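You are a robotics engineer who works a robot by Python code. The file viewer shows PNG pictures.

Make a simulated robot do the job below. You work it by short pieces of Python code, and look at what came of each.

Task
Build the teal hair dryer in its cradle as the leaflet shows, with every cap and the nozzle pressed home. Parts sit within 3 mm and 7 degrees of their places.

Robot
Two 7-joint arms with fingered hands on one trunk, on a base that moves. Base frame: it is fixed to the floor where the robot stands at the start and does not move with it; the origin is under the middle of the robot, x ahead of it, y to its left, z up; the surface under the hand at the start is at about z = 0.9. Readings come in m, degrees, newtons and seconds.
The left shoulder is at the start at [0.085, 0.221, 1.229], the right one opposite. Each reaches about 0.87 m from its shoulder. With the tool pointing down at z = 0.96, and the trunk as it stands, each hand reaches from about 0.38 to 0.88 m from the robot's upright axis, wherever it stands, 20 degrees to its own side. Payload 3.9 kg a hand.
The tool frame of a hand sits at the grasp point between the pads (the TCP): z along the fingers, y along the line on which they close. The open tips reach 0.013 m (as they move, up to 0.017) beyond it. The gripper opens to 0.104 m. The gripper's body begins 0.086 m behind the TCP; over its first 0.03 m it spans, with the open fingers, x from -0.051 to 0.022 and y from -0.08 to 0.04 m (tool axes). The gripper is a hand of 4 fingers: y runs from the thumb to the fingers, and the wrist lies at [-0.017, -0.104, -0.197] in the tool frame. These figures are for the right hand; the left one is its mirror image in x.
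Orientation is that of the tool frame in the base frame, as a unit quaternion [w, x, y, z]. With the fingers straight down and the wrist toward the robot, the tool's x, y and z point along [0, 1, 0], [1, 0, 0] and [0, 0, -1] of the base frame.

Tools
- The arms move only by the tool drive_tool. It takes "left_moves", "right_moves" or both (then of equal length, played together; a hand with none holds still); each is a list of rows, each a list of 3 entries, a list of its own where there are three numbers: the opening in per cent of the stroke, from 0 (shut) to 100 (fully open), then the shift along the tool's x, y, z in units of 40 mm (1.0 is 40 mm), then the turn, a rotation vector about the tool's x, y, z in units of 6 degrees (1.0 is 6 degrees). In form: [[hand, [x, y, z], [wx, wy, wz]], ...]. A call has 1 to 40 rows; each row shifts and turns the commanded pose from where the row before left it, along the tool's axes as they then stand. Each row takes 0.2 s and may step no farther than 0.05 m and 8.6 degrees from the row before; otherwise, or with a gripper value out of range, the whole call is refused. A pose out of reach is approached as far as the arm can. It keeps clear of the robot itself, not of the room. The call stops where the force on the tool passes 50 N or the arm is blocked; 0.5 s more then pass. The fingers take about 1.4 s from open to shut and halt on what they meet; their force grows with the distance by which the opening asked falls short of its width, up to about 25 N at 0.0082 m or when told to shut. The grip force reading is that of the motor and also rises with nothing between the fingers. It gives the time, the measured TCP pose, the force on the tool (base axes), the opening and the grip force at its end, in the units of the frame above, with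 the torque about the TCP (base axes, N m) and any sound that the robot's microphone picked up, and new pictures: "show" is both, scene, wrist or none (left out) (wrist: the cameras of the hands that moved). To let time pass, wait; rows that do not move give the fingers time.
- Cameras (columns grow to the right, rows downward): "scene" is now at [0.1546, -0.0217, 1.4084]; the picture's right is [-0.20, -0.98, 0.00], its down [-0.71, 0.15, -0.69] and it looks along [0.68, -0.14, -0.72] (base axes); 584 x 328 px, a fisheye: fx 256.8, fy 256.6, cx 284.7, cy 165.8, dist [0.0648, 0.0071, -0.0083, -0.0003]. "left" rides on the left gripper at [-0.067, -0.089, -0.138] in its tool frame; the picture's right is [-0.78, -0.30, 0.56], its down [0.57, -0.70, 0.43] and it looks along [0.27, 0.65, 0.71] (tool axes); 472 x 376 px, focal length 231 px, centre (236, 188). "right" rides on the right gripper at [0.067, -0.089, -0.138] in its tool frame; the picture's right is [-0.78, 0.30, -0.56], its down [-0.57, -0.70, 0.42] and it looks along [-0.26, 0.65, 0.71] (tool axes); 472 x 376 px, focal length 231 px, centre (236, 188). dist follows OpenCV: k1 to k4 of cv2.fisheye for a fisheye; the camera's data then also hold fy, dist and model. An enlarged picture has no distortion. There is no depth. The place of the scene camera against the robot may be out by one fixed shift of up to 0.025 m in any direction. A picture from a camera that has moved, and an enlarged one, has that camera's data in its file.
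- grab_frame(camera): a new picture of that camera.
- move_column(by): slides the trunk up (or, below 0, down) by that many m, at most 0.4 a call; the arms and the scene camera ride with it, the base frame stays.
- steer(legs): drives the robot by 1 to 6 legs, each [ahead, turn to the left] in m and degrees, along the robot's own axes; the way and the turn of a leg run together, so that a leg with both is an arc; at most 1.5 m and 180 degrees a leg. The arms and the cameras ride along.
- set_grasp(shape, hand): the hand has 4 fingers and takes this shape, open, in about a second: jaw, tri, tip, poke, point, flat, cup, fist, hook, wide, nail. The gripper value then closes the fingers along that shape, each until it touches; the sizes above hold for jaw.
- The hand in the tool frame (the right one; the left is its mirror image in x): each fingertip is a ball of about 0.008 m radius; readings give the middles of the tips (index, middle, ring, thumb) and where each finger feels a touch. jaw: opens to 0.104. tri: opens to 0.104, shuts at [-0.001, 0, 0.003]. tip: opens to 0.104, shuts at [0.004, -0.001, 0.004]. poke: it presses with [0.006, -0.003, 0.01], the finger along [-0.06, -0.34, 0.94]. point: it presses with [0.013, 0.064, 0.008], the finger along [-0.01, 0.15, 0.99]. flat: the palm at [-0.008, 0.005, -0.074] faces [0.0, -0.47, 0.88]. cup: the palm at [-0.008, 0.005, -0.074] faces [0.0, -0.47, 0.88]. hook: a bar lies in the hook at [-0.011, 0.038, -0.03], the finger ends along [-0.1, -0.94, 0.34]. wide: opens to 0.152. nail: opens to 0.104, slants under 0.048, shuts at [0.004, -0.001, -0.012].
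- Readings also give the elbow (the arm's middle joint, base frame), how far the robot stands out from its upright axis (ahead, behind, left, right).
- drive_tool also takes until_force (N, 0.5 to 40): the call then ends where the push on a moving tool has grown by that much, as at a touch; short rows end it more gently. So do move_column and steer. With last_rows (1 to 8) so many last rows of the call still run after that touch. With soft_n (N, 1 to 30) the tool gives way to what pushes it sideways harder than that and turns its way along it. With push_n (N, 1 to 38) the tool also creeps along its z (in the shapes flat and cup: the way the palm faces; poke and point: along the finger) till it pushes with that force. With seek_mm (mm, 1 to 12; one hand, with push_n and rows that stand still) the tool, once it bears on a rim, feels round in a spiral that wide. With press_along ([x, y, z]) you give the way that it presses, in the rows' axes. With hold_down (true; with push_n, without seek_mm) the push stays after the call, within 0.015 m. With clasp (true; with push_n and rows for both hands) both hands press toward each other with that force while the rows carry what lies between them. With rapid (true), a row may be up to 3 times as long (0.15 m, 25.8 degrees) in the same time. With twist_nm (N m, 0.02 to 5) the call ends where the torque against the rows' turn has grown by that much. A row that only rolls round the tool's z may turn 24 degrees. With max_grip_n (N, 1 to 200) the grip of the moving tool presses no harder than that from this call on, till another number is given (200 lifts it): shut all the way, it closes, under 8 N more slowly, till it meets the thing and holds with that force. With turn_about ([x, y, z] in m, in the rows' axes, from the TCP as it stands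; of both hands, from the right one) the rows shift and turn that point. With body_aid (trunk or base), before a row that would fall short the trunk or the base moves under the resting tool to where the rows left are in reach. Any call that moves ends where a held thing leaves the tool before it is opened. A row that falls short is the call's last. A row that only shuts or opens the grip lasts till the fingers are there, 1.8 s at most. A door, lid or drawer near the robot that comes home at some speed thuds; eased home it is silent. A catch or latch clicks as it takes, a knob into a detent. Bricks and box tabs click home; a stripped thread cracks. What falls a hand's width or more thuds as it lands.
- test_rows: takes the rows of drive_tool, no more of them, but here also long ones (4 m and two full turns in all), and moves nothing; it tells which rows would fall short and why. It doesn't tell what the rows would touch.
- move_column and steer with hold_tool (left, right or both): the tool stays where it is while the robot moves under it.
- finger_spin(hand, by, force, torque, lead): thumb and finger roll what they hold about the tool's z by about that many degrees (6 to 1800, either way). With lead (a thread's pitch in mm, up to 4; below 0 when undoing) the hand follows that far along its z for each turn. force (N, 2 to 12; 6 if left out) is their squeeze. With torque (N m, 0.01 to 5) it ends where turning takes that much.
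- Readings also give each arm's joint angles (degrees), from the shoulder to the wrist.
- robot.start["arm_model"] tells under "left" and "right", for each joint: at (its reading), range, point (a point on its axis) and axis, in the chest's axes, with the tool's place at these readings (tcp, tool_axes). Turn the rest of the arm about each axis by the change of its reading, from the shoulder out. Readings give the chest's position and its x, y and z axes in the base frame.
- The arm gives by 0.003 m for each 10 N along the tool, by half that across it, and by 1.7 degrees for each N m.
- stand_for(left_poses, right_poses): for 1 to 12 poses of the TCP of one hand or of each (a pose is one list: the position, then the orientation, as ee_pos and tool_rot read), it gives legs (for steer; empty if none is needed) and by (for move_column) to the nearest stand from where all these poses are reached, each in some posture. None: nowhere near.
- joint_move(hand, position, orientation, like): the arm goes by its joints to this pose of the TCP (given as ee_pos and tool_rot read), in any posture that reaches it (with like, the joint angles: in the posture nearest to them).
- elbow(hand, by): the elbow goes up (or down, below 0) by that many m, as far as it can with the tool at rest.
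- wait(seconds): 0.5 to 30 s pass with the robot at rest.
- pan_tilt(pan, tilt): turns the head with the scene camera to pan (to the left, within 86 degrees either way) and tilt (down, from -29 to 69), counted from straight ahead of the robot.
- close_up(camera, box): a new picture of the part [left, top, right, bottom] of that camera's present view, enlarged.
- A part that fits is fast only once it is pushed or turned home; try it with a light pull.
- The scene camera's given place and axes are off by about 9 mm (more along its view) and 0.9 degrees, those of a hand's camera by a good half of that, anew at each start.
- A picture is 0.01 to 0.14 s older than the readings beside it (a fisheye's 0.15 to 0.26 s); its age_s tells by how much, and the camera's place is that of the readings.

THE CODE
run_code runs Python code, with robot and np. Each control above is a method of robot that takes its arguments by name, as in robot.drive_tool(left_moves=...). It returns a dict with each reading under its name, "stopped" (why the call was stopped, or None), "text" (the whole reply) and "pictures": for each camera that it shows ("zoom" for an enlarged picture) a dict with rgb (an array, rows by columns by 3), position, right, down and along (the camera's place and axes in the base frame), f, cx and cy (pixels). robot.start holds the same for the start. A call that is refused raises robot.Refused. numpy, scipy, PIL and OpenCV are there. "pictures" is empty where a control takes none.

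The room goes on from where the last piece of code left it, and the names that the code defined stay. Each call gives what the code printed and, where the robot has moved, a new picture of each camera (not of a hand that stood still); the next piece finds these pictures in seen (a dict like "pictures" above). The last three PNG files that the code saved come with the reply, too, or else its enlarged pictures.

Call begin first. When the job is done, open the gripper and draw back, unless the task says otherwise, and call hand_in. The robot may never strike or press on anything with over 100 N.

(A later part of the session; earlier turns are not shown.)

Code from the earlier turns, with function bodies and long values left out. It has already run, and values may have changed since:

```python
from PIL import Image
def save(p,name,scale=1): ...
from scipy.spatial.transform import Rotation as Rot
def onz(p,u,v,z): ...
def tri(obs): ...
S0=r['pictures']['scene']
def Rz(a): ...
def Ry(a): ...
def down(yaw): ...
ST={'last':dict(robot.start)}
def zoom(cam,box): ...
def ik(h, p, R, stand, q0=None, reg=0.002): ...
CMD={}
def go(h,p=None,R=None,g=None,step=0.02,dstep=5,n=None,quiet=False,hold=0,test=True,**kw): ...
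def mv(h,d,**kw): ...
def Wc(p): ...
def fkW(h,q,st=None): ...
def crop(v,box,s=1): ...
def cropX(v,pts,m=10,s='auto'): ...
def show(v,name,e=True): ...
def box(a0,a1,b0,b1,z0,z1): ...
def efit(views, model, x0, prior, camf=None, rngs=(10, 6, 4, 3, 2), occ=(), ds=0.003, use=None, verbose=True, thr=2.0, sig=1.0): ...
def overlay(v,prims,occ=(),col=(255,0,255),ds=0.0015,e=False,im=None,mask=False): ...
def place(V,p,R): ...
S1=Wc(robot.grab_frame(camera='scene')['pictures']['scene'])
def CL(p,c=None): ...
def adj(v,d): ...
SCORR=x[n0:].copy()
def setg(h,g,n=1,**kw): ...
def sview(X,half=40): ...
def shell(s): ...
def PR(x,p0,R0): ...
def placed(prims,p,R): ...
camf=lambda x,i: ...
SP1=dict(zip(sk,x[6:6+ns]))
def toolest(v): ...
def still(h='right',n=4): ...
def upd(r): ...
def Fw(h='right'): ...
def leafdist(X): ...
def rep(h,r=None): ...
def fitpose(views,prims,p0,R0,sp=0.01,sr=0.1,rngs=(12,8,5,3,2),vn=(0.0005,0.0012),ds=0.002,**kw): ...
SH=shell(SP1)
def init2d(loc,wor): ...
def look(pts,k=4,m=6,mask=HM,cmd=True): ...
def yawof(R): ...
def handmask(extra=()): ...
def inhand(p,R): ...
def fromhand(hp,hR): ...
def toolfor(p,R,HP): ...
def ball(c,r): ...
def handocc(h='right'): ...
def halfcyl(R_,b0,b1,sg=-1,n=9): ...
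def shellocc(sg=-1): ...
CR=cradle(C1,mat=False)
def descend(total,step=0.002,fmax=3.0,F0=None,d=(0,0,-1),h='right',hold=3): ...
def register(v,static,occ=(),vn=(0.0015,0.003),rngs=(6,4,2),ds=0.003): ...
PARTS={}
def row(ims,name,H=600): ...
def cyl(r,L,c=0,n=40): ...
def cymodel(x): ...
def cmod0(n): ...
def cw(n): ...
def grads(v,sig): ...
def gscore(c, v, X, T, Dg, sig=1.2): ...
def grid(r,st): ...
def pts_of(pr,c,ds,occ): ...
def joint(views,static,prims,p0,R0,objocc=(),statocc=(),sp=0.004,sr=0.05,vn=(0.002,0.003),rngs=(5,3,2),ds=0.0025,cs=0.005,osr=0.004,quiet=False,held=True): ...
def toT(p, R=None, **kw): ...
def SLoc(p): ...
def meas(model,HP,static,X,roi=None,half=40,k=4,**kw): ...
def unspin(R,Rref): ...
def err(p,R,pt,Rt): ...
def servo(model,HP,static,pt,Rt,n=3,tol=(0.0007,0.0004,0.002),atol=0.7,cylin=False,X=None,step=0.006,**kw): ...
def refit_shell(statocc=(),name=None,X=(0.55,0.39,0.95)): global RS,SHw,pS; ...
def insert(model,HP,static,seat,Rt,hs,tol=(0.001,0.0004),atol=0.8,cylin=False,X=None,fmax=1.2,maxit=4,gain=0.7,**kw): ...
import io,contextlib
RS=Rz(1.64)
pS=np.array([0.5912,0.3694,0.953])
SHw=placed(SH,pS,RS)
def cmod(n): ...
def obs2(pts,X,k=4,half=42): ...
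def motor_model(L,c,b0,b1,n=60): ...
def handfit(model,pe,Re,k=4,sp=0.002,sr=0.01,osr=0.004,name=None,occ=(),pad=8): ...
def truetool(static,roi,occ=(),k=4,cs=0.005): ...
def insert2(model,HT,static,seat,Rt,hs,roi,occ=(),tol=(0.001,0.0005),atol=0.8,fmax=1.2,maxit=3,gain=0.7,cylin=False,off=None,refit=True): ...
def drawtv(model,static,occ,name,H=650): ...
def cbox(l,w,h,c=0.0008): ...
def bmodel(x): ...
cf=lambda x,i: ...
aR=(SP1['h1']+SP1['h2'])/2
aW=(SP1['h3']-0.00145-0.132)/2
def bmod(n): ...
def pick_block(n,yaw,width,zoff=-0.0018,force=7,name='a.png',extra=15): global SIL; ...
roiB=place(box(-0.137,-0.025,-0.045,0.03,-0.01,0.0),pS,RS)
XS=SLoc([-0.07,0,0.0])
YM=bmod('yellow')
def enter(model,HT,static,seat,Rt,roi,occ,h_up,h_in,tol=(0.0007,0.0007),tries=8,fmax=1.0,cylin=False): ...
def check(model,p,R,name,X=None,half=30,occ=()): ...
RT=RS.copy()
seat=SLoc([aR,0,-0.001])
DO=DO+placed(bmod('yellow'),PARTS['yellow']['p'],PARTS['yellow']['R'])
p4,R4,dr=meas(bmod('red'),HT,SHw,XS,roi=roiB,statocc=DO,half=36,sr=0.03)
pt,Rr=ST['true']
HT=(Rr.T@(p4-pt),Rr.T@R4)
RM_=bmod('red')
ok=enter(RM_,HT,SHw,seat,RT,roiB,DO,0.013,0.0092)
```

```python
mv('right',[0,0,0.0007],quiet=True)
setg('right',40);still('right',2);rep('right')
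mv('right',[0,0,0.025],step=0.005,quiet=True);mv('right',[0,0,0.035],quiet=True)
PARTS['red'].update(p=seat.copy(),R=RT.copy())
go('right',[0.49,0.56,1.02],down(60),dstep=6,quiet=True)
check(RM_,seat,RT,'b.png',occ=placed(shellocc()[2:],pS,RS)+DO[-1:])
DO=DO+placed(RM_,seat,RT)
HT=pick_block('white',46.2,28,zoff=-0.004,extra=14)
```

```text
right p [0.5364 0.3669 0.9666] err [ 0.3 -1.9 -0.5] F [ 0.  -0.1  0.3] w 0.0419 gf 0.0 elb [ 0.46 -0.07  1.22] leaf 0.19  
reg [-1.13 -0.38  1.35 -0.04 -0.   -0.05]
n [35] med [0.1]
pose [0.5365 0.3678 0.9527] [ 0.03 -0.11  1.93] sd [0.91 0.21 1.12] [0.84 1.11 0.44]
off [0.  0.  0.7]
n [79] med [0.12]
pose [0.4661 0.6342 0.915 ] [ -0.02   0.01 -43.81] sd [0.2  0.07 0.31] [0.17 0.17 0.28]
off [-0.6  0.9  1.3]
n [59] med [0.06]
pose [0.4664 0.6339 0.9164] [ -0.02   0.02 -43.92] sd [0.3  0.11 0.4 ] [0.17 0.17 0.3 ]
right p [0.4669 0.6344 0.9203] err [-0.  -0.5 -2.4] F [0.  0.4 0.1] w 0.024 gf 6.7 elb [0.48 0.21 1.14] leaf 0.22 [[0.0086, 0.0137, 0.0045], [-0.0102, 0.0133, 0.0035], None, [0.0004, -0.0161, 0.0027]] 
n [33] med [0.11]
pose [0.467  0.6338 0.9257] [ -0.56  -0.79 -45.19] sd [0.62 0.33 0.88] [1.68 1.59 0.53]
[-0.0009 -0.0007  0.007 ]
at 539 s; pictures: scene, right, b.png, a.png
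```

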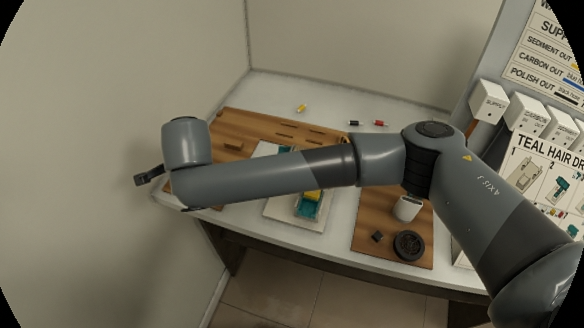

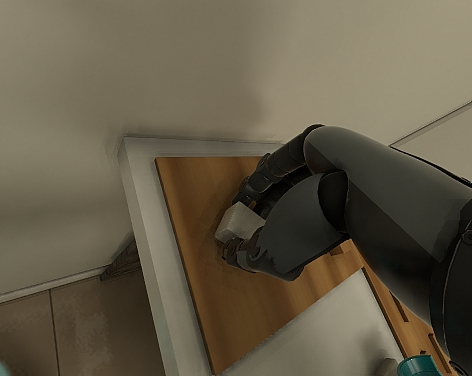

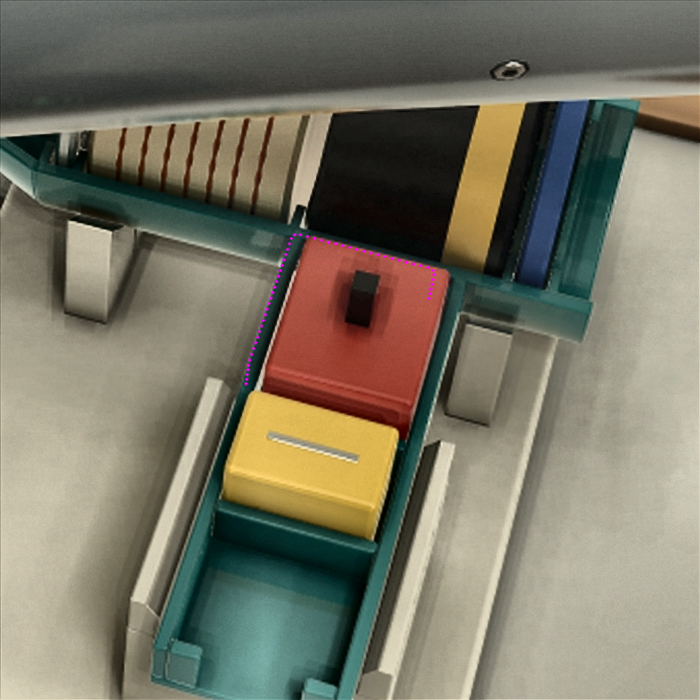

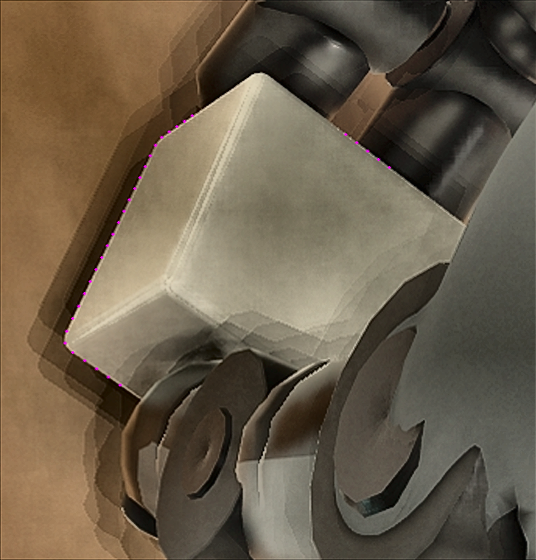

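```python
mv('right',[0.01,-0.015,0.02],quiet=True)
Rw=Rz(-43.9+100);pw=np.array([0.495,0.59,0.9137])
go('right',*toolfor(pw+[0,0,0.02],Rw,HT),dstep=6,hold=1)
go('right',*toolfor(pw+[0,0,0.005],Rw,HT),step=0.005,hold=1,quiet=True)
descend(0.009,0.0015,1.0,hold=4)
mv('right',[0,0,0.0007],quiet=True);setg('right',42);still('right',2)
mv('right',[0,0,0.05],step=0.008)
go('right',[0.53,0.50,1.02],down(110),dstep=6,quiet=True)
show(crop(sview(pw,22),[0,0,584,584],1.0),'a.png')
check(RM_,PARTS['red']['p'],RS,'b.png',occ=placed(shellocc()[2:],pS,RS)+DO[-2:-1],half=36)
```

```text
right p [0.4922 0.5874 0.9396] err [-1.8 -2.3 -1.1] F [-0.3  0.5 -0.5] w 0.0232 gf 7.0 elb [0.49 0.21 1.18] leaf 0.23 [[0.0089, 0.0141, 0.0035], [-0.0116, 0.013, 0.0037], None, [0.0005, -0.0155, 0.0038]] 
  1.5 F [ 0.1  0.4 -0. ] err [ 1.7 -2.2  0.7] w 0.0247
  3.0 F [-0.2  0.   0.2] err [-0.  -2.6 -0.4] w 0.0247
  4.5 F [ 0.1 -0.1  1. ] err [-0.7 -1.9  0.8] w 0.0248
  6.0 F [-0.4  0.2  2. ] err [-0.5 -1.6  1.5] w 0.0248
right p [0.4942 0.5878 0.9696] err [ 0.2 -1.9 -0.8] F [ 1.2 -0.5 -0.2] w 0.0442 gf 0.0 elb [0.5  0.21 1.19] leaf 0.23  
reg [ 0.55  0.95  0.64  0.02  0.07 -0.19]
n [42] med [0.25]
pose [0.5364 0.3675 0.9527] [-0.62  0.03  1.03] sd [0.88 0.17 1.08] [0.78 1.11 0.38]
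off [-0.1 -0.3  0.7]
at 556 s; pictures: scene, right, a.png, b.png
```

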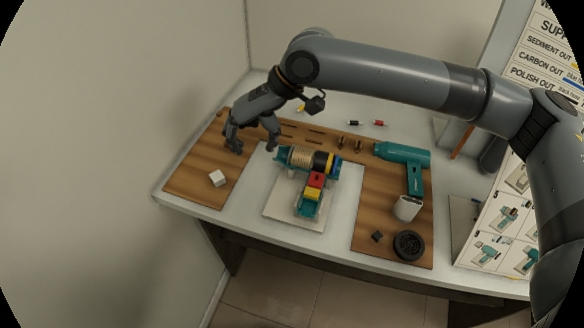

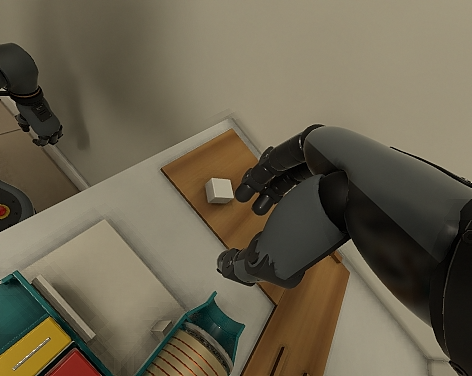

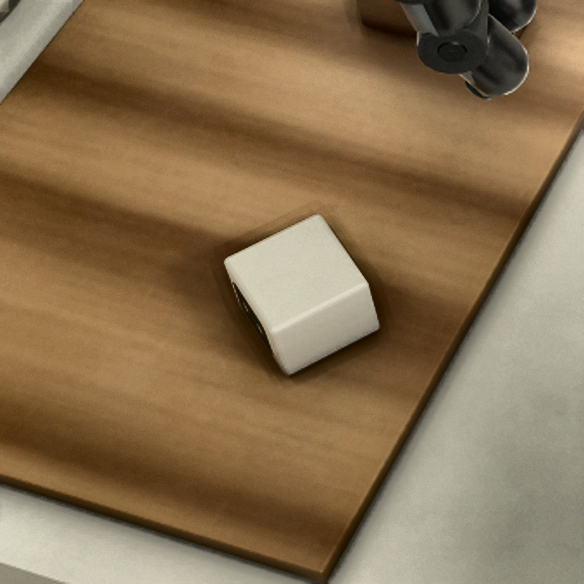

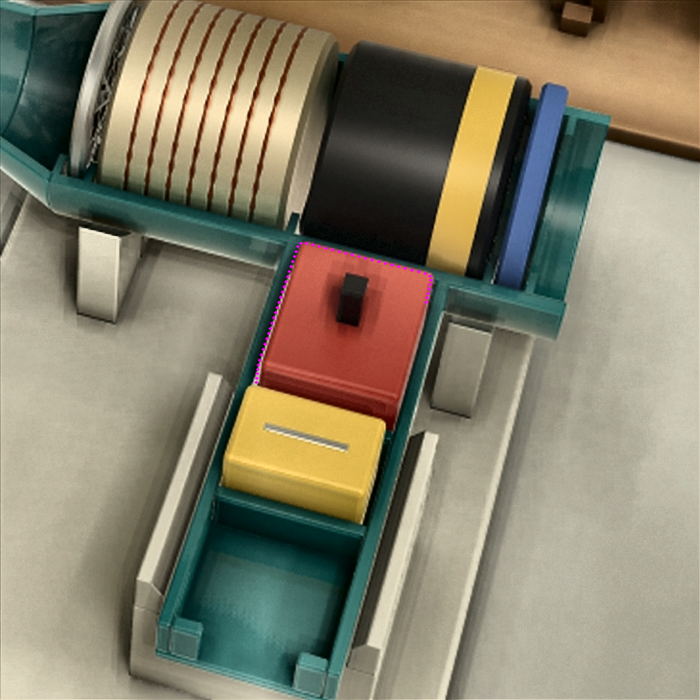

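```python
PARTS['white'].update(p=pw+[0,-0.001,0],R=Rw)
HT=pick_block('white',56.1,30,zoff=-0.0012,extra=13)
mv('right',[0,0,0.07],step=0.015,quiet=True)
RT=RS@Rz(90);seat=SLoc([aW,0,-0.001])
go('right',*toolfor(seat+[0,0,0.04],RT,HT),step=0.015,hold=2)
WM=bmod('white');SIL={0}
p4,R4,dr=meas(WM,HT,SHw,XS,roi=roiB,statocc=DO,half=38,sr=0.03);dr('b.png',H=600);err(p4,R4,seat,RT)
```

```text
n [76] med [0.06]
pose [0.4947 0.5876 0.914 ] [ 0.03  0.   55.43] sd [0.2  0.1  0.31] [0.17 0.17 0.27]
off [-0.3 -1.4  0.3]
n [63] med [0.08]
pose [0.4937 0.5882 0.9149] [ 0.05  0.01 55.2 ] sd [0.24 0.13 0.34] [0.17 0.17 0.27]
right p [0.4963 0.5886 0.9237] err [ 2.3 -0.6 -0.3] F [0.  0.1 0.2] w 0.0275 gf 6.8 elb [0.51 0.15 1.16] leaf 0.17 [[0.0084, 0.0165, 0.0026], [-0.0101, 0.0142, 0.0039], None, [-0.0007, -0.0148, 0.003]] 
n [45] med [0.05]
pose [0.4941 0.5892 0.9254] [ 0.72 -0.27 54.08] sd [0.44 0.24 0.67] [1.03 1.08 0.46]
[-0.0001  0.      0.0086]
right p [0.474  0.365  1.0004] err [-0.2 -1.1 -0.2] F [-0.1 -0.2  0.1] w 0.028 gf 6.9 elb [ 0.45 -0.08  1.22] leaf 0.19 [[0.0088, 0.0161, 0.0041], [-0.0103, 0.0151, 0.0044], None, [-0.0007, -0.0147, 0.0027]] 
[('0s', 98, 98, 0.25), ('0o', 51, 53, 0.26), ('1s', 87, 91, 0.39), ('1o', 72, 72, 0.16)] cam [[-1.0, 0.3, -0.2, -0.0, 0.3, -0.4], [0.7, 0.6, -1.4, 0.1, -0.0, -0.0]]
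 pose [0.4739 0.3666 0.9905] [-0.99  0.97 91.58] sd [0.26 0.15 0.35] [0.62 0.67 0.42]
 tool-cmd [-1.  -0.1 -0.5] read-cmd [-0.2 -1.1 -0.2] fk-cmd [-1.3 -1.6  0.2]
 ERR mm [ 0.58  0.48 38.55] deg [-0.99  0.97 -0.05]
at 573 s; pictures: scene, right, a.png, b.png
```

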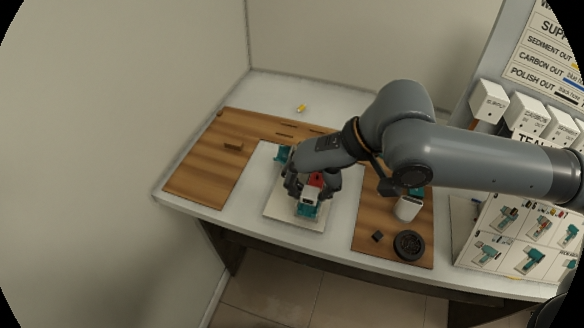

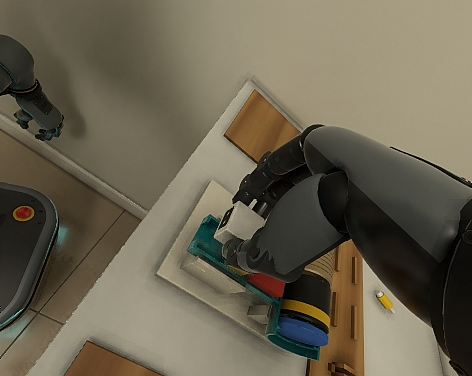

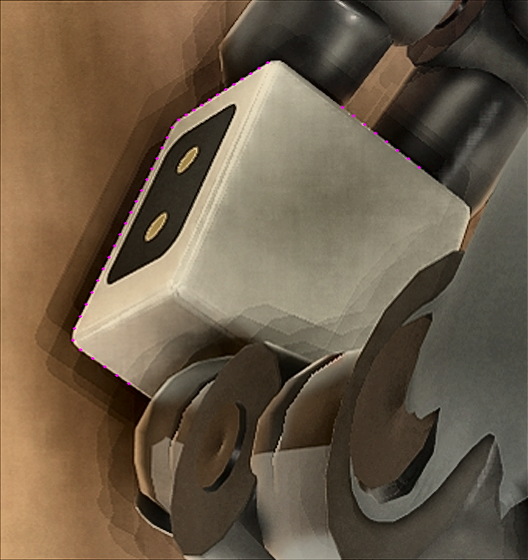

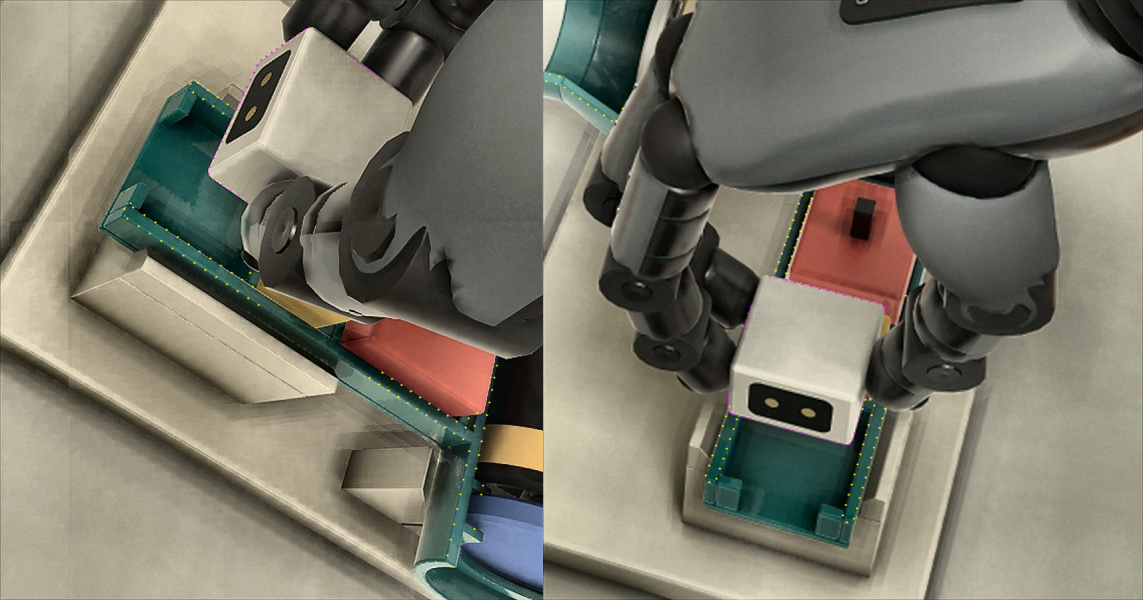

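```python
def enter2(cur,seat,Rt,h_up,h_in,tol=(0.0007,0.0007),tries=8,fmax=1.0):
    F0=still('right',8);hist=[]
    def note(tag):
        p,R=cur();hist.append(p-CMD['right'][0]);e=Rt.T@(p-seat);F=Fw()-F0;print(tag,'e',(e*1000).round(2),'a',np.degrees(Rot.from_matrix(Rt.T@R).as_rotvec()).round(2),'F',F.round(1));return e,F
    e,F=note('now')
    for i in range(tries):
        if not((abs(e[:2])<tol).all() and h_up-0.0012<e[2]<h_up+0.003):
            off=np.mean(hist[-3:],0);go('right',seat+[0,0,h_up+0.002]-off,hold=0,quiet=True,step=0.005);go('right',seat+[0,0,h_up]-off,hold=4,quiet=True);e,F=note('up');continue
        mv('right',[0,0,h_in-e[2]],hold=5,step=0.002,quiet=True);e,F=note('in')
        if F[2]<fmax and e[2]<h_in+0.001: return True
        if F[2]>=fmax: hist.pop()
        else:
            mv('right',[0,0,-0.0012],hold=5,quiet=True);e,F=note('in2')
            if F[2]<fmax: return True
            hist.pop()
        e=np.ones(3)
    return False
ae=SP1['ae'];tabs=[np.array([[ae+da,g*0.0155,-0.0003],[ae+da,g*0.0105,-0.0003]]) for g in(1,-1) for da in(0,0.0029)]
STAT=placed(SH+tabs,pS,RS)+CR;SOC=DO+placed(shellocc(),pS,RS)
def mkcur(model,HT,static,occ,roi,X,half=38,**kw):
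    def cur():
        with contextlib.redirect_stdout(io.StringIO()):
            p,R,dr=meas(model,HT,static,X,roi=roi,statocc=occ,half=half,**{'sr':0.02,'osr':0.0015,**kw})
        ST['dr']=dr;ST['obj']=(p,R);return p,R
    return cur
roiW=CL(box(-0.142,-0.03,-0.042,0.04,0.908,0.955))
cur=mkcur(WM,HT,STAT,SOC,roiW,SLoc([-0.09,0,-0.01]));p4,R4=cur();pt,Rr=ST['true'];HT=(Rr.T@(p4-pt),Rr.T@R4);print(HT[0]);err(p4,R4,seat,RT)
go('right',*toolfor(seat+[0,0,0.018],RT,inhand(p4,R4)),step=0.006,hold=2)
cur=mkcur(WM,HT,STAT,SOC,roiW,SLoc([-0.09,0,-0.01]))
ok=enter2(cur,seat,RT,0.013,0.0092);print(ok);ST['dr']('a.png')
```

```text
[-0.0009  0.0016  0.0104]
 ERR mm [-0.03  0.47 37.86] deg [-0.49  1.1  -0.01]
right p [0.4734 0.3649 0.9801] err [-1.4 -1.  -0.6] F [ 0.2  0.4 -0.4] w 0.0266 gf 7.3 elb [ 0.45 -0.09  1.21] leaf 0.19 [[0.009, 0.0159, 0.004], [-0.0113, 0.0151, 0.0038], None, [0.0005, -0.0147, 0.0033]] 
now e [-1.17  1.39 18.47] a [-0.47 -0.92 -0.7 ] F [0. 0. 0.]
up e [-0.02 -1.06 12.07] a [-0.51 -0.84 -0.68] F [-0.3  0.  -0.3]
up e [-0.4  -0.46 13.31] a [ 0.08 -0.33  0.56] F [-0.1 -0.1  0.1]
in e [ 0.9  -2.74  7.2 ] a [-0.04 -0.85 -0.02] F [-0.6 -0.2  1.6]
up e [ 1.17 -0.6  12.7 ] a [-0.4  -0.33 -0.3 ] F [0.1 0.2 0.6]
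up e [ 0.39 -0.76 14.08] a [-0.23 -0.04 -0.45] F [ 0.1 -0.2  0.3]
up e [-1.   -0.97 13.47] a [-0.92 -0.42 -0.13] F [ 0.2 -0.1  0. ]
up e [-0.22  0.26 14.2 ] a [-0.98 -0.25 -0.16] F [-0.3 -0.1  0.5]
in e [-0.42 -0.77  8.1 ] a [-0.22 -0.49 -0.32] F [-0.3 -0.2  0.4]
True
at 589 s; pictures: scene, right, a.png
```

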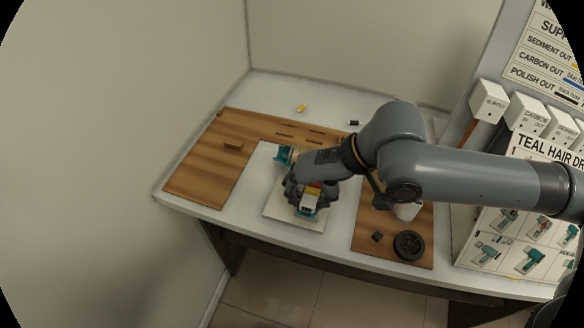

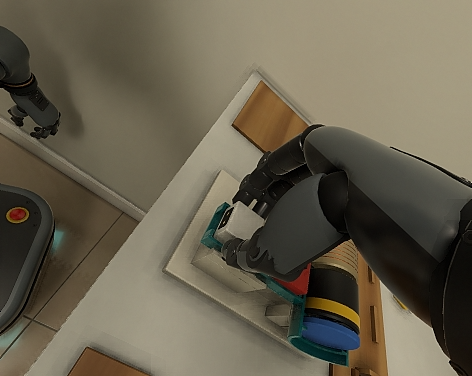

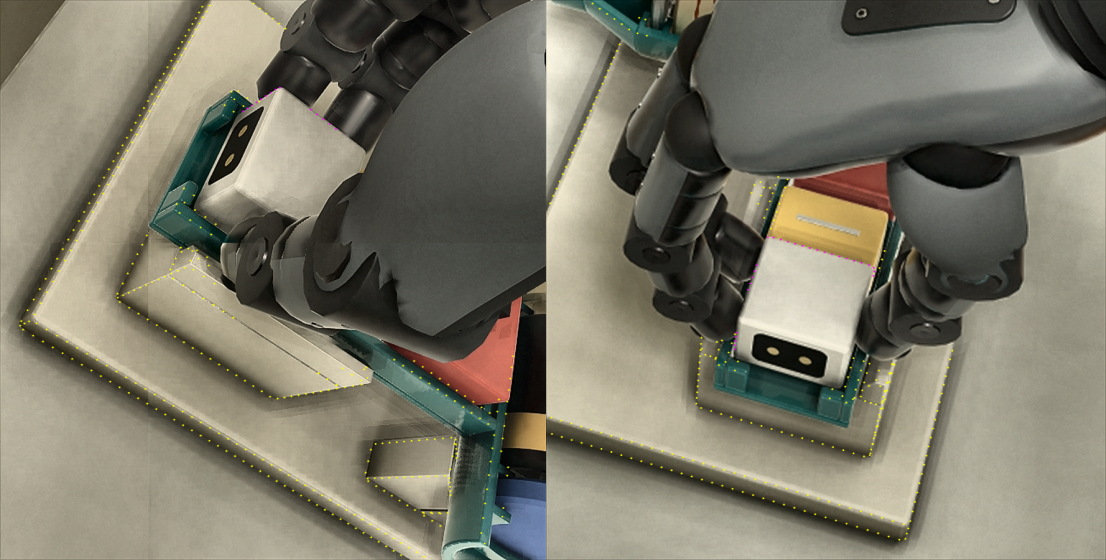

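```python
descend(0.006,0.0012,1.2,hold=4);rep('right');p4,R4=cur();err(p4,R4,seat,RT)
mv('right',[0,0,0.0007],quiet=True)
setg('right',40);still('right',2);rep('right')
mv('right',[0,0,0.025],step=0.005,quiet=True);mv('right',[0,0,0.04],quiet=True)
PARTS['white'].update(p=seat.copy(),R=RT.copy())
go('right',[0.6,0.30,1.03],down(95),g=100,hold=2)
DO=DO+placed(WM,seat,RT);SIL=set()
refit_shell(DO)
INN=placed(cmod('grille'),PARTS['grille']['p'],RS)+placed(cmod('filter'),PARTS['filter']['p'],RS)+placed(cmod('heater'),PARTS['heater']['p'],RS)+placed(cmod('motor'),PARTS['motor']['p'],RS)+DO[-3:]
row([overlay(cropX(v,place(box(-0.137,0.033,-0.046,0.108,-0.012,0.02),pS,RS)),INN,placed(shellocc(),pS,RS),ds=0.002) for v in ST['vv']],'a.png',750)
```

```text
1.2 F [-0.6  0.1 -0.2] err [-0.   0.  -1.9] w 0.0276
  2.4 F [0.  0.1 0.5] err [ 0.1  0.2 -0.8] w 0.0276
  3.6 F [0.1 0.2 2.6] err [0.1 0.2 0.3] w 0.0276
right p [0.4744 0.3669 0.9669] err [0.1 0.2 0.3] F [ 0.1 -0.   2.5] w 0.0276 gf 6.9 elb [ 0.44 -0.09  1.19] leaf 0.18 [[0.0092, 0.0158, 0.0024], [-0.0114, 0.0165, 0.0053], None, [0.0014, -0.0183, 0.0065]] 
 ERR mm [ 0.31 -0.53  4.81] deg [-0.39 -1.01  0.25]
right p [0.4743 0.3659 0.9661] err [-0.  -0.8 -1.2] F [-0.2 -0.1  0.2] w 0.0405 gf 0.0 elb [ 0.44 -0.09  1.2 ] leaf 0.19  
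right p [0.5989 0.2996 1.03  ] err [-1.1 -0.4  0. ] F [ 0.5 -0.8 -0. ] w 0.1029 gf 0.0 elb [ 0.43 -0.1   1.2 ] leaf 0.20  
[('0s', 459, 489, 0.45), ('0o', 671, 684, 0.31), ('1s', 509, 529, 0.29), ('1o', 521, 534, 0.54)] cam [[-1.1, -0.8, -1.6, 0.1, 0.0, -0.2], [2.0, 0.8, -0.2, -0.1, 0.1, -0.1]]
 pose [0.5912 0.3689 0.953 ] [ 0.19 -0.18  1.74] sd [0.07 0.08 0.15] [0.08 0.09 0.05]
 tool-cmd [-0.8 -0.7 -1.4] read-cmd [-1.1 -0.4  0. ] fk-cmd [-2.7 -0.4 -1.2]
shell [-0.1 -0.2 -0.3]
at 601 s; pictures: scene, right, a.png
```

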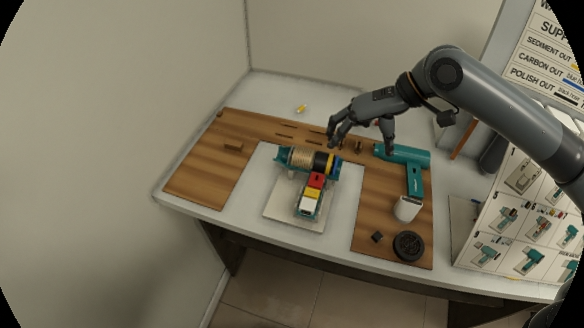

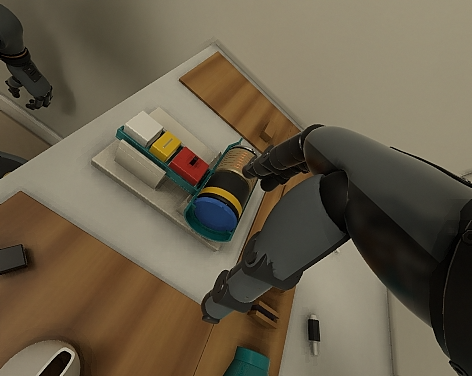

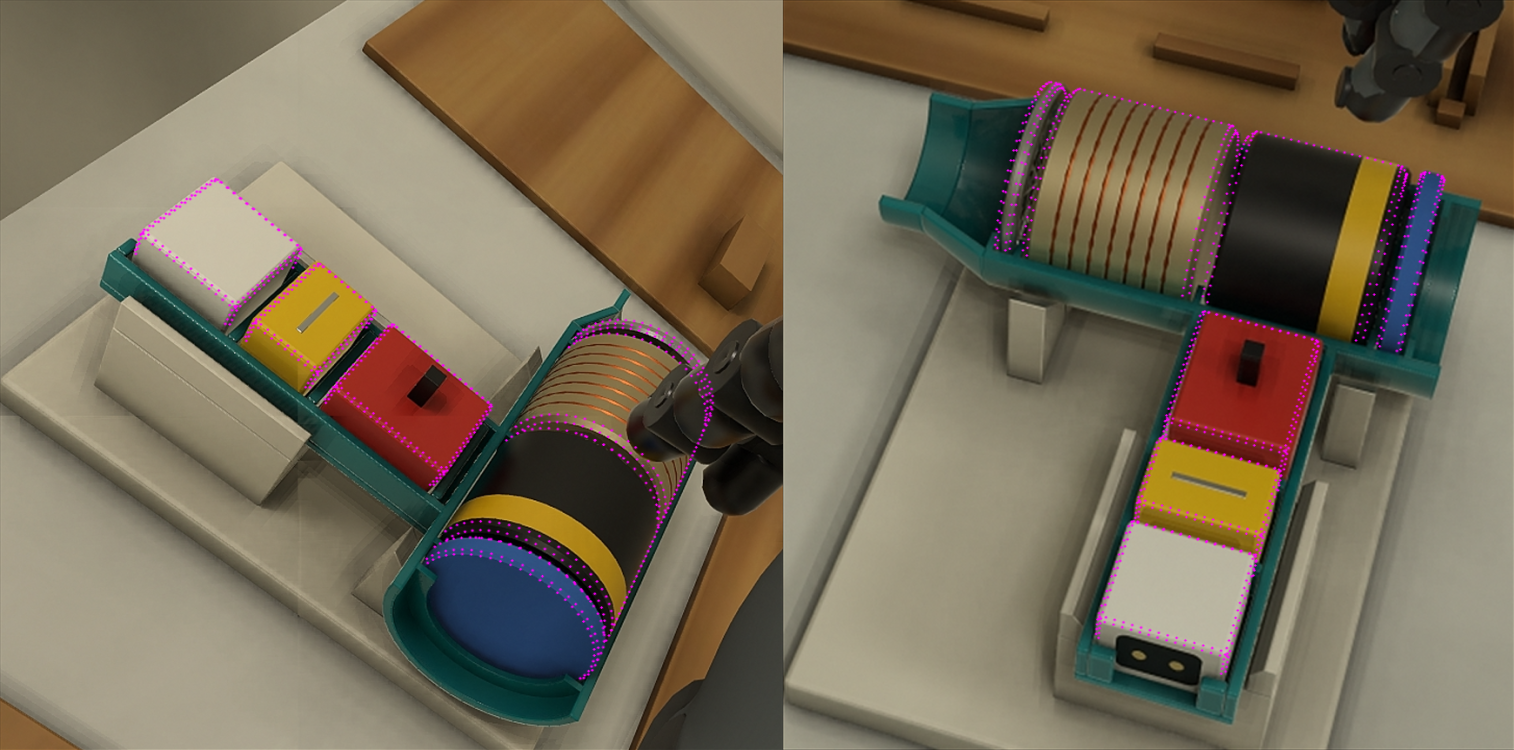

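```python
def segdist(a,b,n=12): return min(leafdist(a+(b-a)*t) for t in np.linspace(0,1,n))
def clear(h='right'):
    p,R,pts=fkW(h,ST['last'][h+'_joint angles']);print(' clearance: forearm %.3f upper %.3f'%(segdist(pts[3],pts[6]),segdist(pts[1],pts[3])),ST['last'][h+'_joint angles'])
go('right',[0.62,0.27,1.1],down(50),quiet=True)
go('right',[0.68,0.22,1.06],down(0),hold=2);clear()
UB=box(0.58,0.77,0.08,0.25,0.903,0.935)
UV=[look(UB,3.5,mask=handmask(),cmd=False)]
go('right',[0.62,0.20,1.06],Ry(25)@down(-10),hold=2);clear()
RB=box(0.42,0.77,0.08,0.25,0.903,0.96)
UV.append(look(RB,3.5,mask=handmask(),cmd=False))
show(UV[0],'a.png');show(UV[1],'b.png')
```

```text
right p [0.6789 0.2169 1.0593] err [-1.1 -3.1 -0.7] F [ 0.3 -0.2  0.1] w 0.1029 gf 0.0 elb [ 0.42 -0.12  1.23] leaf 0.23  
 clearance: forearm 0.137 upper 0.224 [36.2, 88.0, -36.0, 130.7, 53.7, -80.7, 81.3]
right p [0.6174 0.199  1.0589] err [-2.6 -1.  -1.1] F [-0.2 -0.2 -0. ] w 0.1029 gf 0.0 elb [ 0.43 -0.1   1.24] leaf 0.22  
 clearance: forearm 0.137 upper 0.216 [41.5, 85.8, -32.0, 125.7, 82.1, -98.2, 82.5]
at 607 s; pictures: scene, right, a.png, b.png
```

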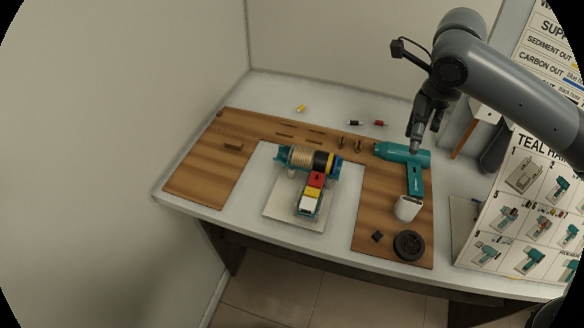

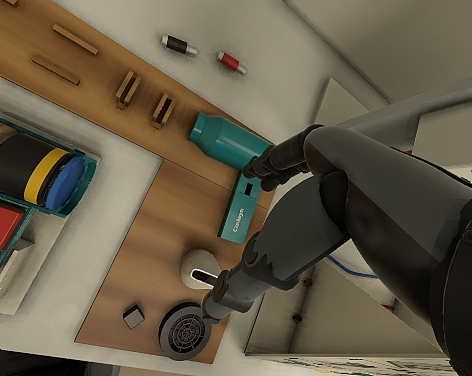

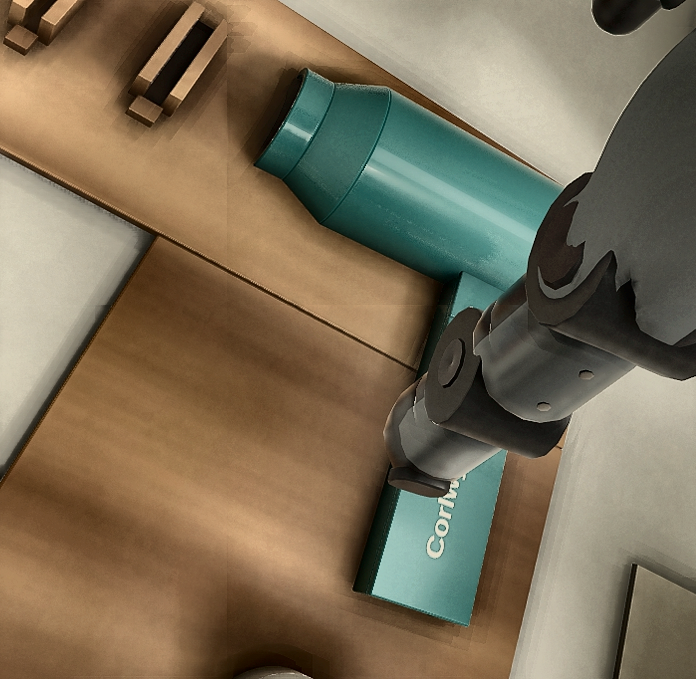

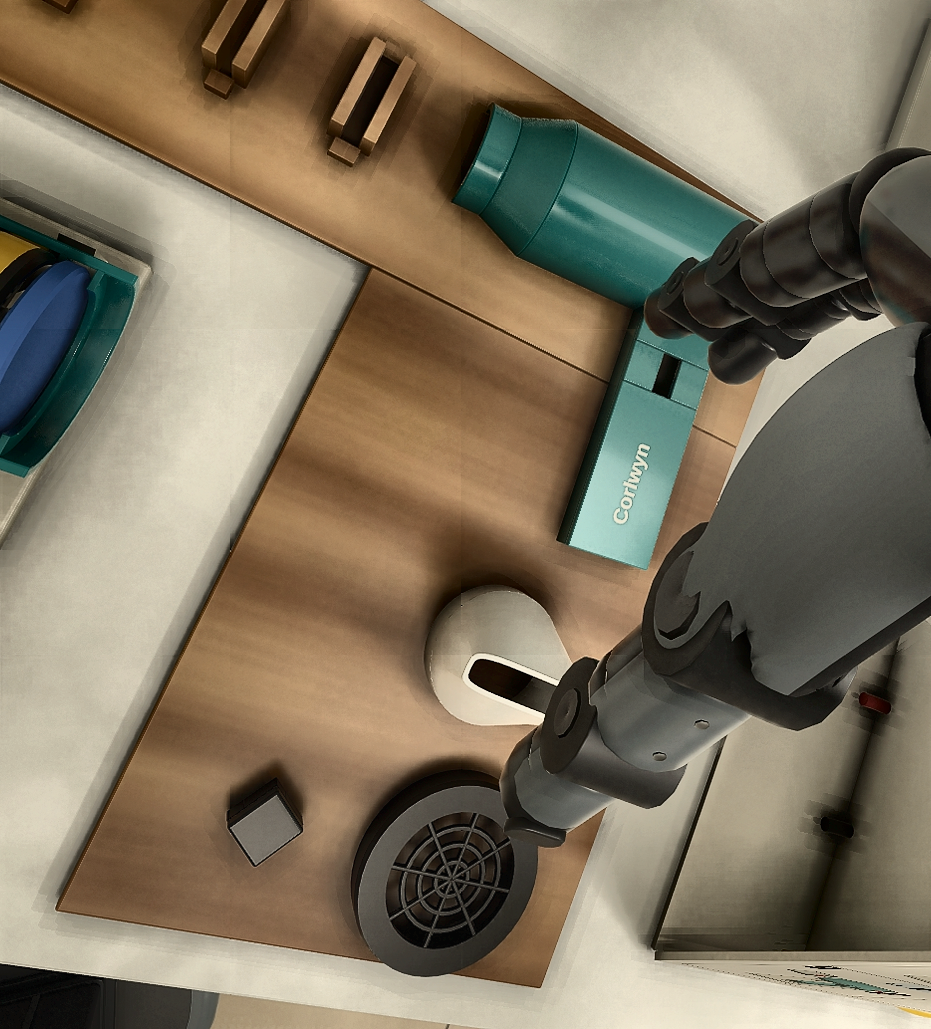

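```python
UP=dict(Ro=0.031,No=0.022,br=-0.0451,bc=0.076,bn=0.0958,be=0.1078,ho=0.0189,ae=-0.1348,hh=0.014,w0=-0.0628,w1=-0.0468,ww=0.005)
def upper(s,n=25):
    L=[halfcyl(s['Ro'],s['br'],s['bc'],1,n),np.r_[halfcyl(s['Ro'],s['bc'],s['bc'],1,n)[::2],halfcyl(s['No'],s['bn'],s['bn'],1,n)[::2]],halfcyl(s['No'],s['bn'],s['be'],1,n),box(s['ae'],-0.0277,-s['ho'],s['ho'],0,s['hh'])]
    z=s['hh']
    for a in(s['w0'],s['w1']): L.append(np.array([[a,-s['ww'],z],[a,s['ww'],z]]))
    for b in(-1,1): L.append(np.array([[s['w0'],b*s['ww'],z],[s['w1'],b*s['ww'],z]]))
    return L
vU=sview([0.67,0.16,0.91],45)
q1=onz(UV[1],566,543,0.9175);q2=onz(UV[1],646,569,0.9175);q3=onz(UV[1],452,201,0.9035);print(q1,q2,q3)
pp,RR=init2d([[-0.1348,0.0189],[-0.1348,-0.0189],[-0.022,0.1078]],[q1,q2,q3]);pU=np.r_[pp,0.9035];RU=RR;print(pU,yawof(RU))
uk=list(UP);nu=len(uk);VV=UV+[vU]
x0=np.r_[np.zeros(6),[UP[k] for k in uk],np.zeros(18)];sg=np.r_[0.002,0.002,0.0005,0.003,0.003,0.02,[0.0002]*8,[0.001]*4,np.tile([0.001]*3+[0.002]*3,3)]
cf=lambda x,i:adj(VV[i],x[6+nu+6*i:12+nu+6*i])
x,sd=efit(VV,lambda x,i:placed(upper(dict(zip(uk,x[6:6+nu]))),*PR(x,pU,RU)),x0,lambda x:(x-x0)/sg,cf,rngs=(10,6,4,3,2),ds=0.002)
UP1=dict(zip(uk,x[6:6+nu]));print({k:round(float(a)*1000,2) for k,a in UP1.items()});pU,RU=PR(x,pU,RU);print(pU,Rot.from_matrix(RU).as_euler('xyz',degrees=True),(x[6+nu:].reshape(-1,6)*[1000,1000,1000,57,57,57]).round(1))
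UM=upper(UP1);UVc=[cf(x,i) for i in range(3)]
row([overlay(cropX(cf(x,i),place(np.concatenate(UM),pU,RU)),placed(UM,pU,RU),ds=0.002) for i in(1,2)],'a.png',650)
```

```text
[0.6033 0.1553 0.9175] [0.6068 0.1176 0.9175] [0.7068 0.2533 0.9035]
[0.7391 0.1485 0.9035] 5.2362804548460895
n [416, 455, 545] med [0.14, 0.08, 0.2]
{'Ro': 31.0, 'No': 21.98, 'br': -45.05, 'bc': 75.43, 'bn': 96.14, 'be': 107.86, 'ho': 18.83, 'ae': -134.76, 'hh': 13.92, 'w0': -64.06, 'w1': -46.0, 'ww': 4.7}
[0.7394 0.1476 0.9035] [ 0.1138 -0.2205  5.6743] [[-0.4  0.7 -0.4  0.   0.1 -0.1]
 [ 0.3 -0.2  0.4 -0.1 -0.   0. ]
 [-0.1 -0.3  0.1 -0.   0.   0.1]]
at 607 s; pictures: a.png
```

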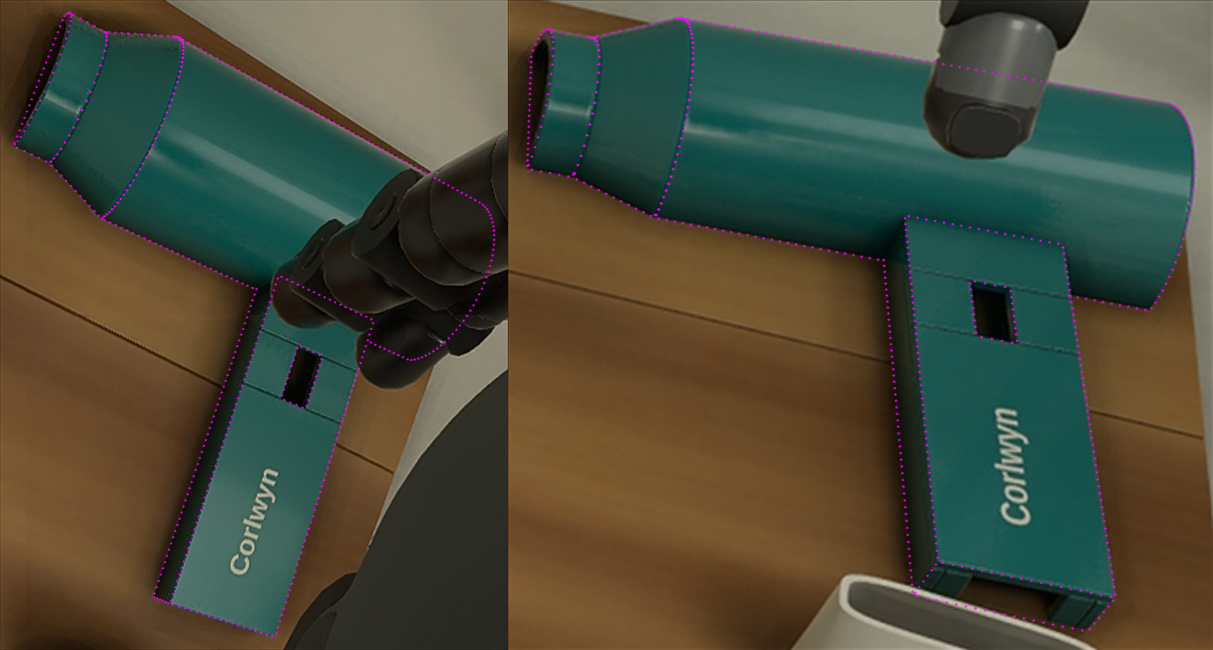

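```python
gl=np.array([0.0008,0.034,0.0148]);RGU=down(yawof(RU))
go('right',place(gl,pU,RU)+[0,0,0.08],RGU,g=70,quiet=True);clear()
go('right',place(gl,pU,RU)+[0,0,0.035],hold=2);clear()
p1,R1=handfit(UM,pU,RU,k=3,sp=0.002,sr=[0.003,0.003,0.02],osr=[0.005,0.005,0.003],name='a.png');print(((p1-pU)*1000).round(1))
```

```text
clearance: forearm 0.071 upper 0.219 [28.0, 86.6, -37.2, 119.1, 49.1, -64.6, 69.4]
right p [0.7344 0.1814 0.952 ] err [-2.4 -0.  -1.3] F [ 0.2  0.5 -0.2] w 0.0747 gf 0.1 elb [ 0.41 -0.12  1.19] leaf 0.21  
 clearance: forearm 0.055 upper 0.203 [25.4, 82.4, -40.2, 116.6, 42.3, -62.1, 71.4]
n [340] med [0.22]
pose [0.7416 0.1466 0.9042] [ 0.09 -0.16  5.86] sd [0.15 0.07 0.19] [0.11 0.13 0.08]
[ 2.2 -0.9  0.7]
at 610 s; pictures: scene, right, a.png
```

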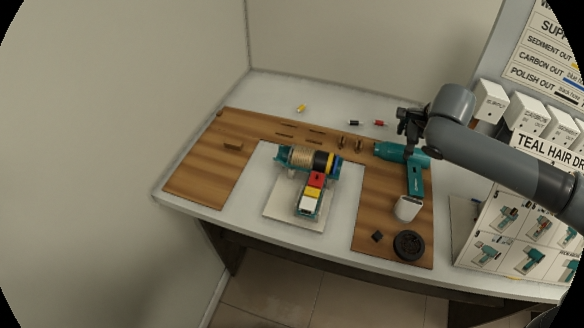

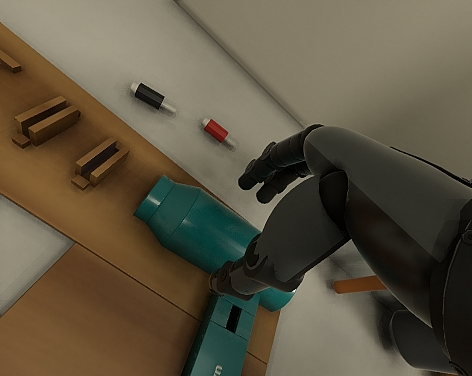

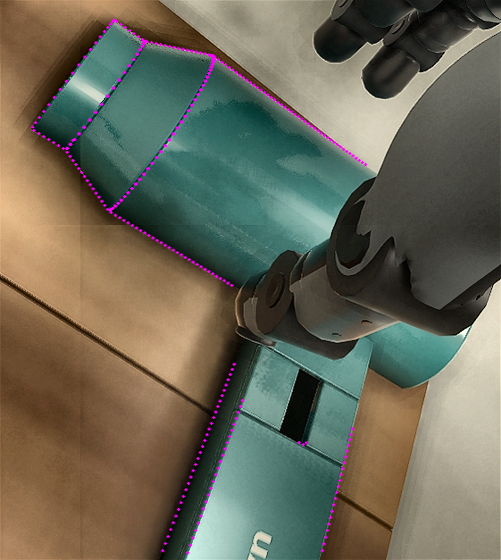

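```python
upd(robot.elbow(hand='right',by=0.13));rep('right');clear()
S1c=adj(S1,SCORR)
print(onz(UVc[1],655,948,0.903),onz(S1c,453,267,0.903))
c0=Wc(S0);Rd=Rz(38.3-25.33);c0=adj(c0,np.r_[Rd@SCORR[:3],Rd@SCORR[3:]])
X,e=tri([(c0,951/2,260/2),(S1c,1030/2,261/2)]);print(X,e)
```

```text
right p [0.7346 0.181  0.952 ] err [-2.2 -0.4 -1.3] F [ 0.1 -0.3 -0.4] w 0.0747 gf 0.1 elb [ 0.44 -0.08  1.32] leaf 0.26  
 clearance: forearm 0.077 upper 0.265 [95.1, 91.6, -123.4, 117.9, 42.8, -42.4, 92.5]
[0.4641 0.0353 0.903 ] [0.4564 0.0336 0.903 ]
[0.6086 0.0332 1.156 ] [0.001574774730398248, 0.0015747747303983372]
at 612 s; pictures: scene
```

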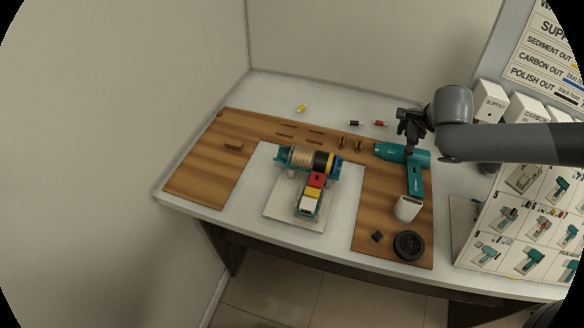

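```python
leaf=np.array([[0.458,0.035,0.903],[0.609,0.035,1.158],[0.458,-0.41,0.903],[0.609,-0.41,1.158]])
def clear(h='right',q=None):
    q=ST['last'][h+'_joint angles'] if q is None else q
    p,R,pts=fkW(h,q);print(' clearance: forearm %.3f upper %.3f'%(min(segdist(pts[3],pts[4]),segdist(pts[4],pts[5],20),segdist(pts[5],pts[6])),segdist(pts[1],pts[3])),np.round(q).tolist())
clear(q=[25.4,82.4,-40.2,116.6,42.3,-62.1,71.4]);clear()
upd(robot.elbow(hand='right',by=0.1));rep('right');clear()
print(fkW('right',ST['last']['right_joint angles'])[2].round(3))
r=robot.grab_frame(camera='scene')['pictures']['scene'];z=zoom('scene',[430,90,570,280]);save(z,'a.png')
```

```text
clearance: forearm 0.048 upper 0.184 [25.0, 82.0, -40.0, 117.0, 42.0, -62.0, 71.0]
 clearance: forearm 0.066 upper 0.236 [95.0, 92.0, -123.0, 118.0, 43.0, -42.0, 92.0]
right p [0.7345 0.1816 0.9524] err [-2.3  0.2 -0.9] F [-0.6  0.1 -0.3] w 0.0747 gf 0.1 elb [ 0.44 -0.06  1.34] leaf 0.25  
 clearance: forearm 0.073 upper 0.252 [110.0, 88.0, -142.0, 117.0, 41.0, -37.0, 99.0]
[[ 0.185  0.156  1.224]
 [ 0.229  0.109  1.25 ]
 [ 0.286  0.053  1.283]
 [ 0.44  -0.067  1.345]
 [ 0.505 -0.009  1.272]
 [ 0.632  0.153  1.149]
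 [ 0.665  0.156  1.105]]
at 613 s; pictures: scene, a.png
```

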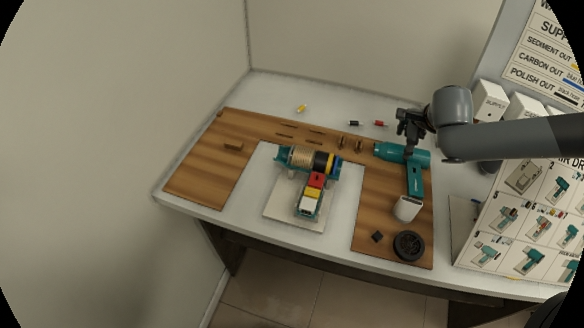

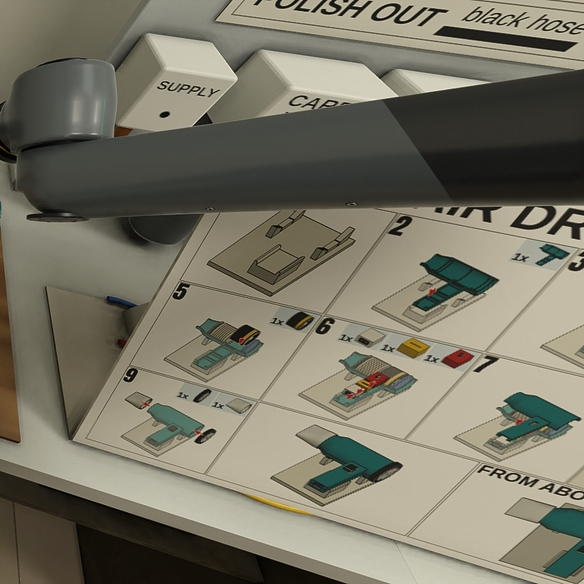

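```python
mv('right',[0,0.03,0.09],quiet=True);go('right',[0.66,0.33,1.12],quiet=True);clear()
def ikc(h,p,R,st,q0):
    q,e,a,pts=ik(h,p,R,st,q0);return q,e,min(segdist(pts[3],pts[4]),segdist(pts[4],pts[5],20),segdist(pts[5],pts[6])),pts
pg=place(gl,pU,RU)
for st in [(-0.07,0.21,25,1.223),(-0.07,0.21,38,1.223),(-0.07,0.27,30,1.223),(-0.1,0.2,38,1.223),(-0.07,0.21,38,1.28)]:
    for q0 in ([45,75,-60,100,42,-62,75],[90,70,-120,100,42,-42,92]):
        q,e,c,pts=ikc('right',pg,RGU,st,q0);q2,e2,c2,pts2=ikc('right',SLoc([0,0.034,0.015]),down(2),st,q)
        print(st,q.round(0),round(e,3),round(c,3),pts[3].round(2),q2.round(0),round(e2,3),round(c2,3))
```

```text
clearance: forearm 0.234 upper 0.277 [118.0, 81.0, -113.0, 127.0, 71.0, -67.0, 94.0]
(-0.07, 0.21, 25, 1.223) [ 53.  61. -63.  78.  48. -54.  60.] 0.0 0.059 [ 0.36 -0.06  1.16] [ 65.  41. -68.  91.  39. -83.  88.] 0.0 0.187
(-0.07, 0.21, 25, 1.223) [  87.   64. -117.   81.   63.  -34.   79.] 0.0 0.075 [ 0.38 -0.03  1.28] [  98.   45. -111.   94.   62.  -61.  106.] 0.0 0.247
(-0.07, 0.21, 38, 1.223) [ 39.  83. -59.  91.  51. -48.  69.] 0.0 0.06 [ 0.38 -0.07  1.21] [ 55.  62. -62. 105.  40. -84.  93.] 0.0 0.169
(-0.07, 0.21, 38, 1.223) [  87.   85. -123.   92.   55.  -31.   86.] 0.0 0.075 [ 0.39 -0.03  1.3 ] [  98.   67. -116.  108.   57.  -62.  112.] 0.0 0.236
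(-0.07, 0.27, 30, 1.223) [ 43.  77. -58.  86.  52. -48.  60.] 0.0 0.069 [ 0.35 -0.04  1.19] [ 54.  59. -62. 107.  38. -83.  89.] 0.0 0.186
(-0.07, 0.27, 30, 1.223) [  87.   79. -122.   88.   60.  -28.   79.] 0.0 0.084 [ 0.37 -0.    1.29] [  98.   64. -116.  109.   55.  -60.  109.] 0.0 0.249
(-0.1, 0.2, 38, 1.223) [ 42.  77. -58.  81.  53. -49.  63.] 0.0 0.065 [ 0.36 -0.05  1.19] [ 57.  59. -62.  98.  41. -82.  89.] 0.0 0.189
(-0.1, 0.2, 38, 1.223) [  85.   80. -121.   83.   63.  -30.   80.] 0.0 0.081 [ 0.38 -0.01  1.29] [  97.   63. -116.  100.   60.  -59.  107.] 0.0 0.252
(-0.07, 0.21, 38, 1.28) [ 36.  78. -61.  85.  45. -44.  72.] 0.0 0.064 [ 0.38 -0.06  1.24] [ 50.  58. -64. 101.  34. -80.  95.] 0.0 0.186
(-0.07, 0.21, 38, 1.28) [  79.   80. -122.   86.   47.  -26.   96.] 0.0 0.078 [ 0.41 -0.01  1.32] [  90.   63. -116.  104.   51.  -60.  116.] 0.0 0.243
at 617 s; pictures: scene, right
```

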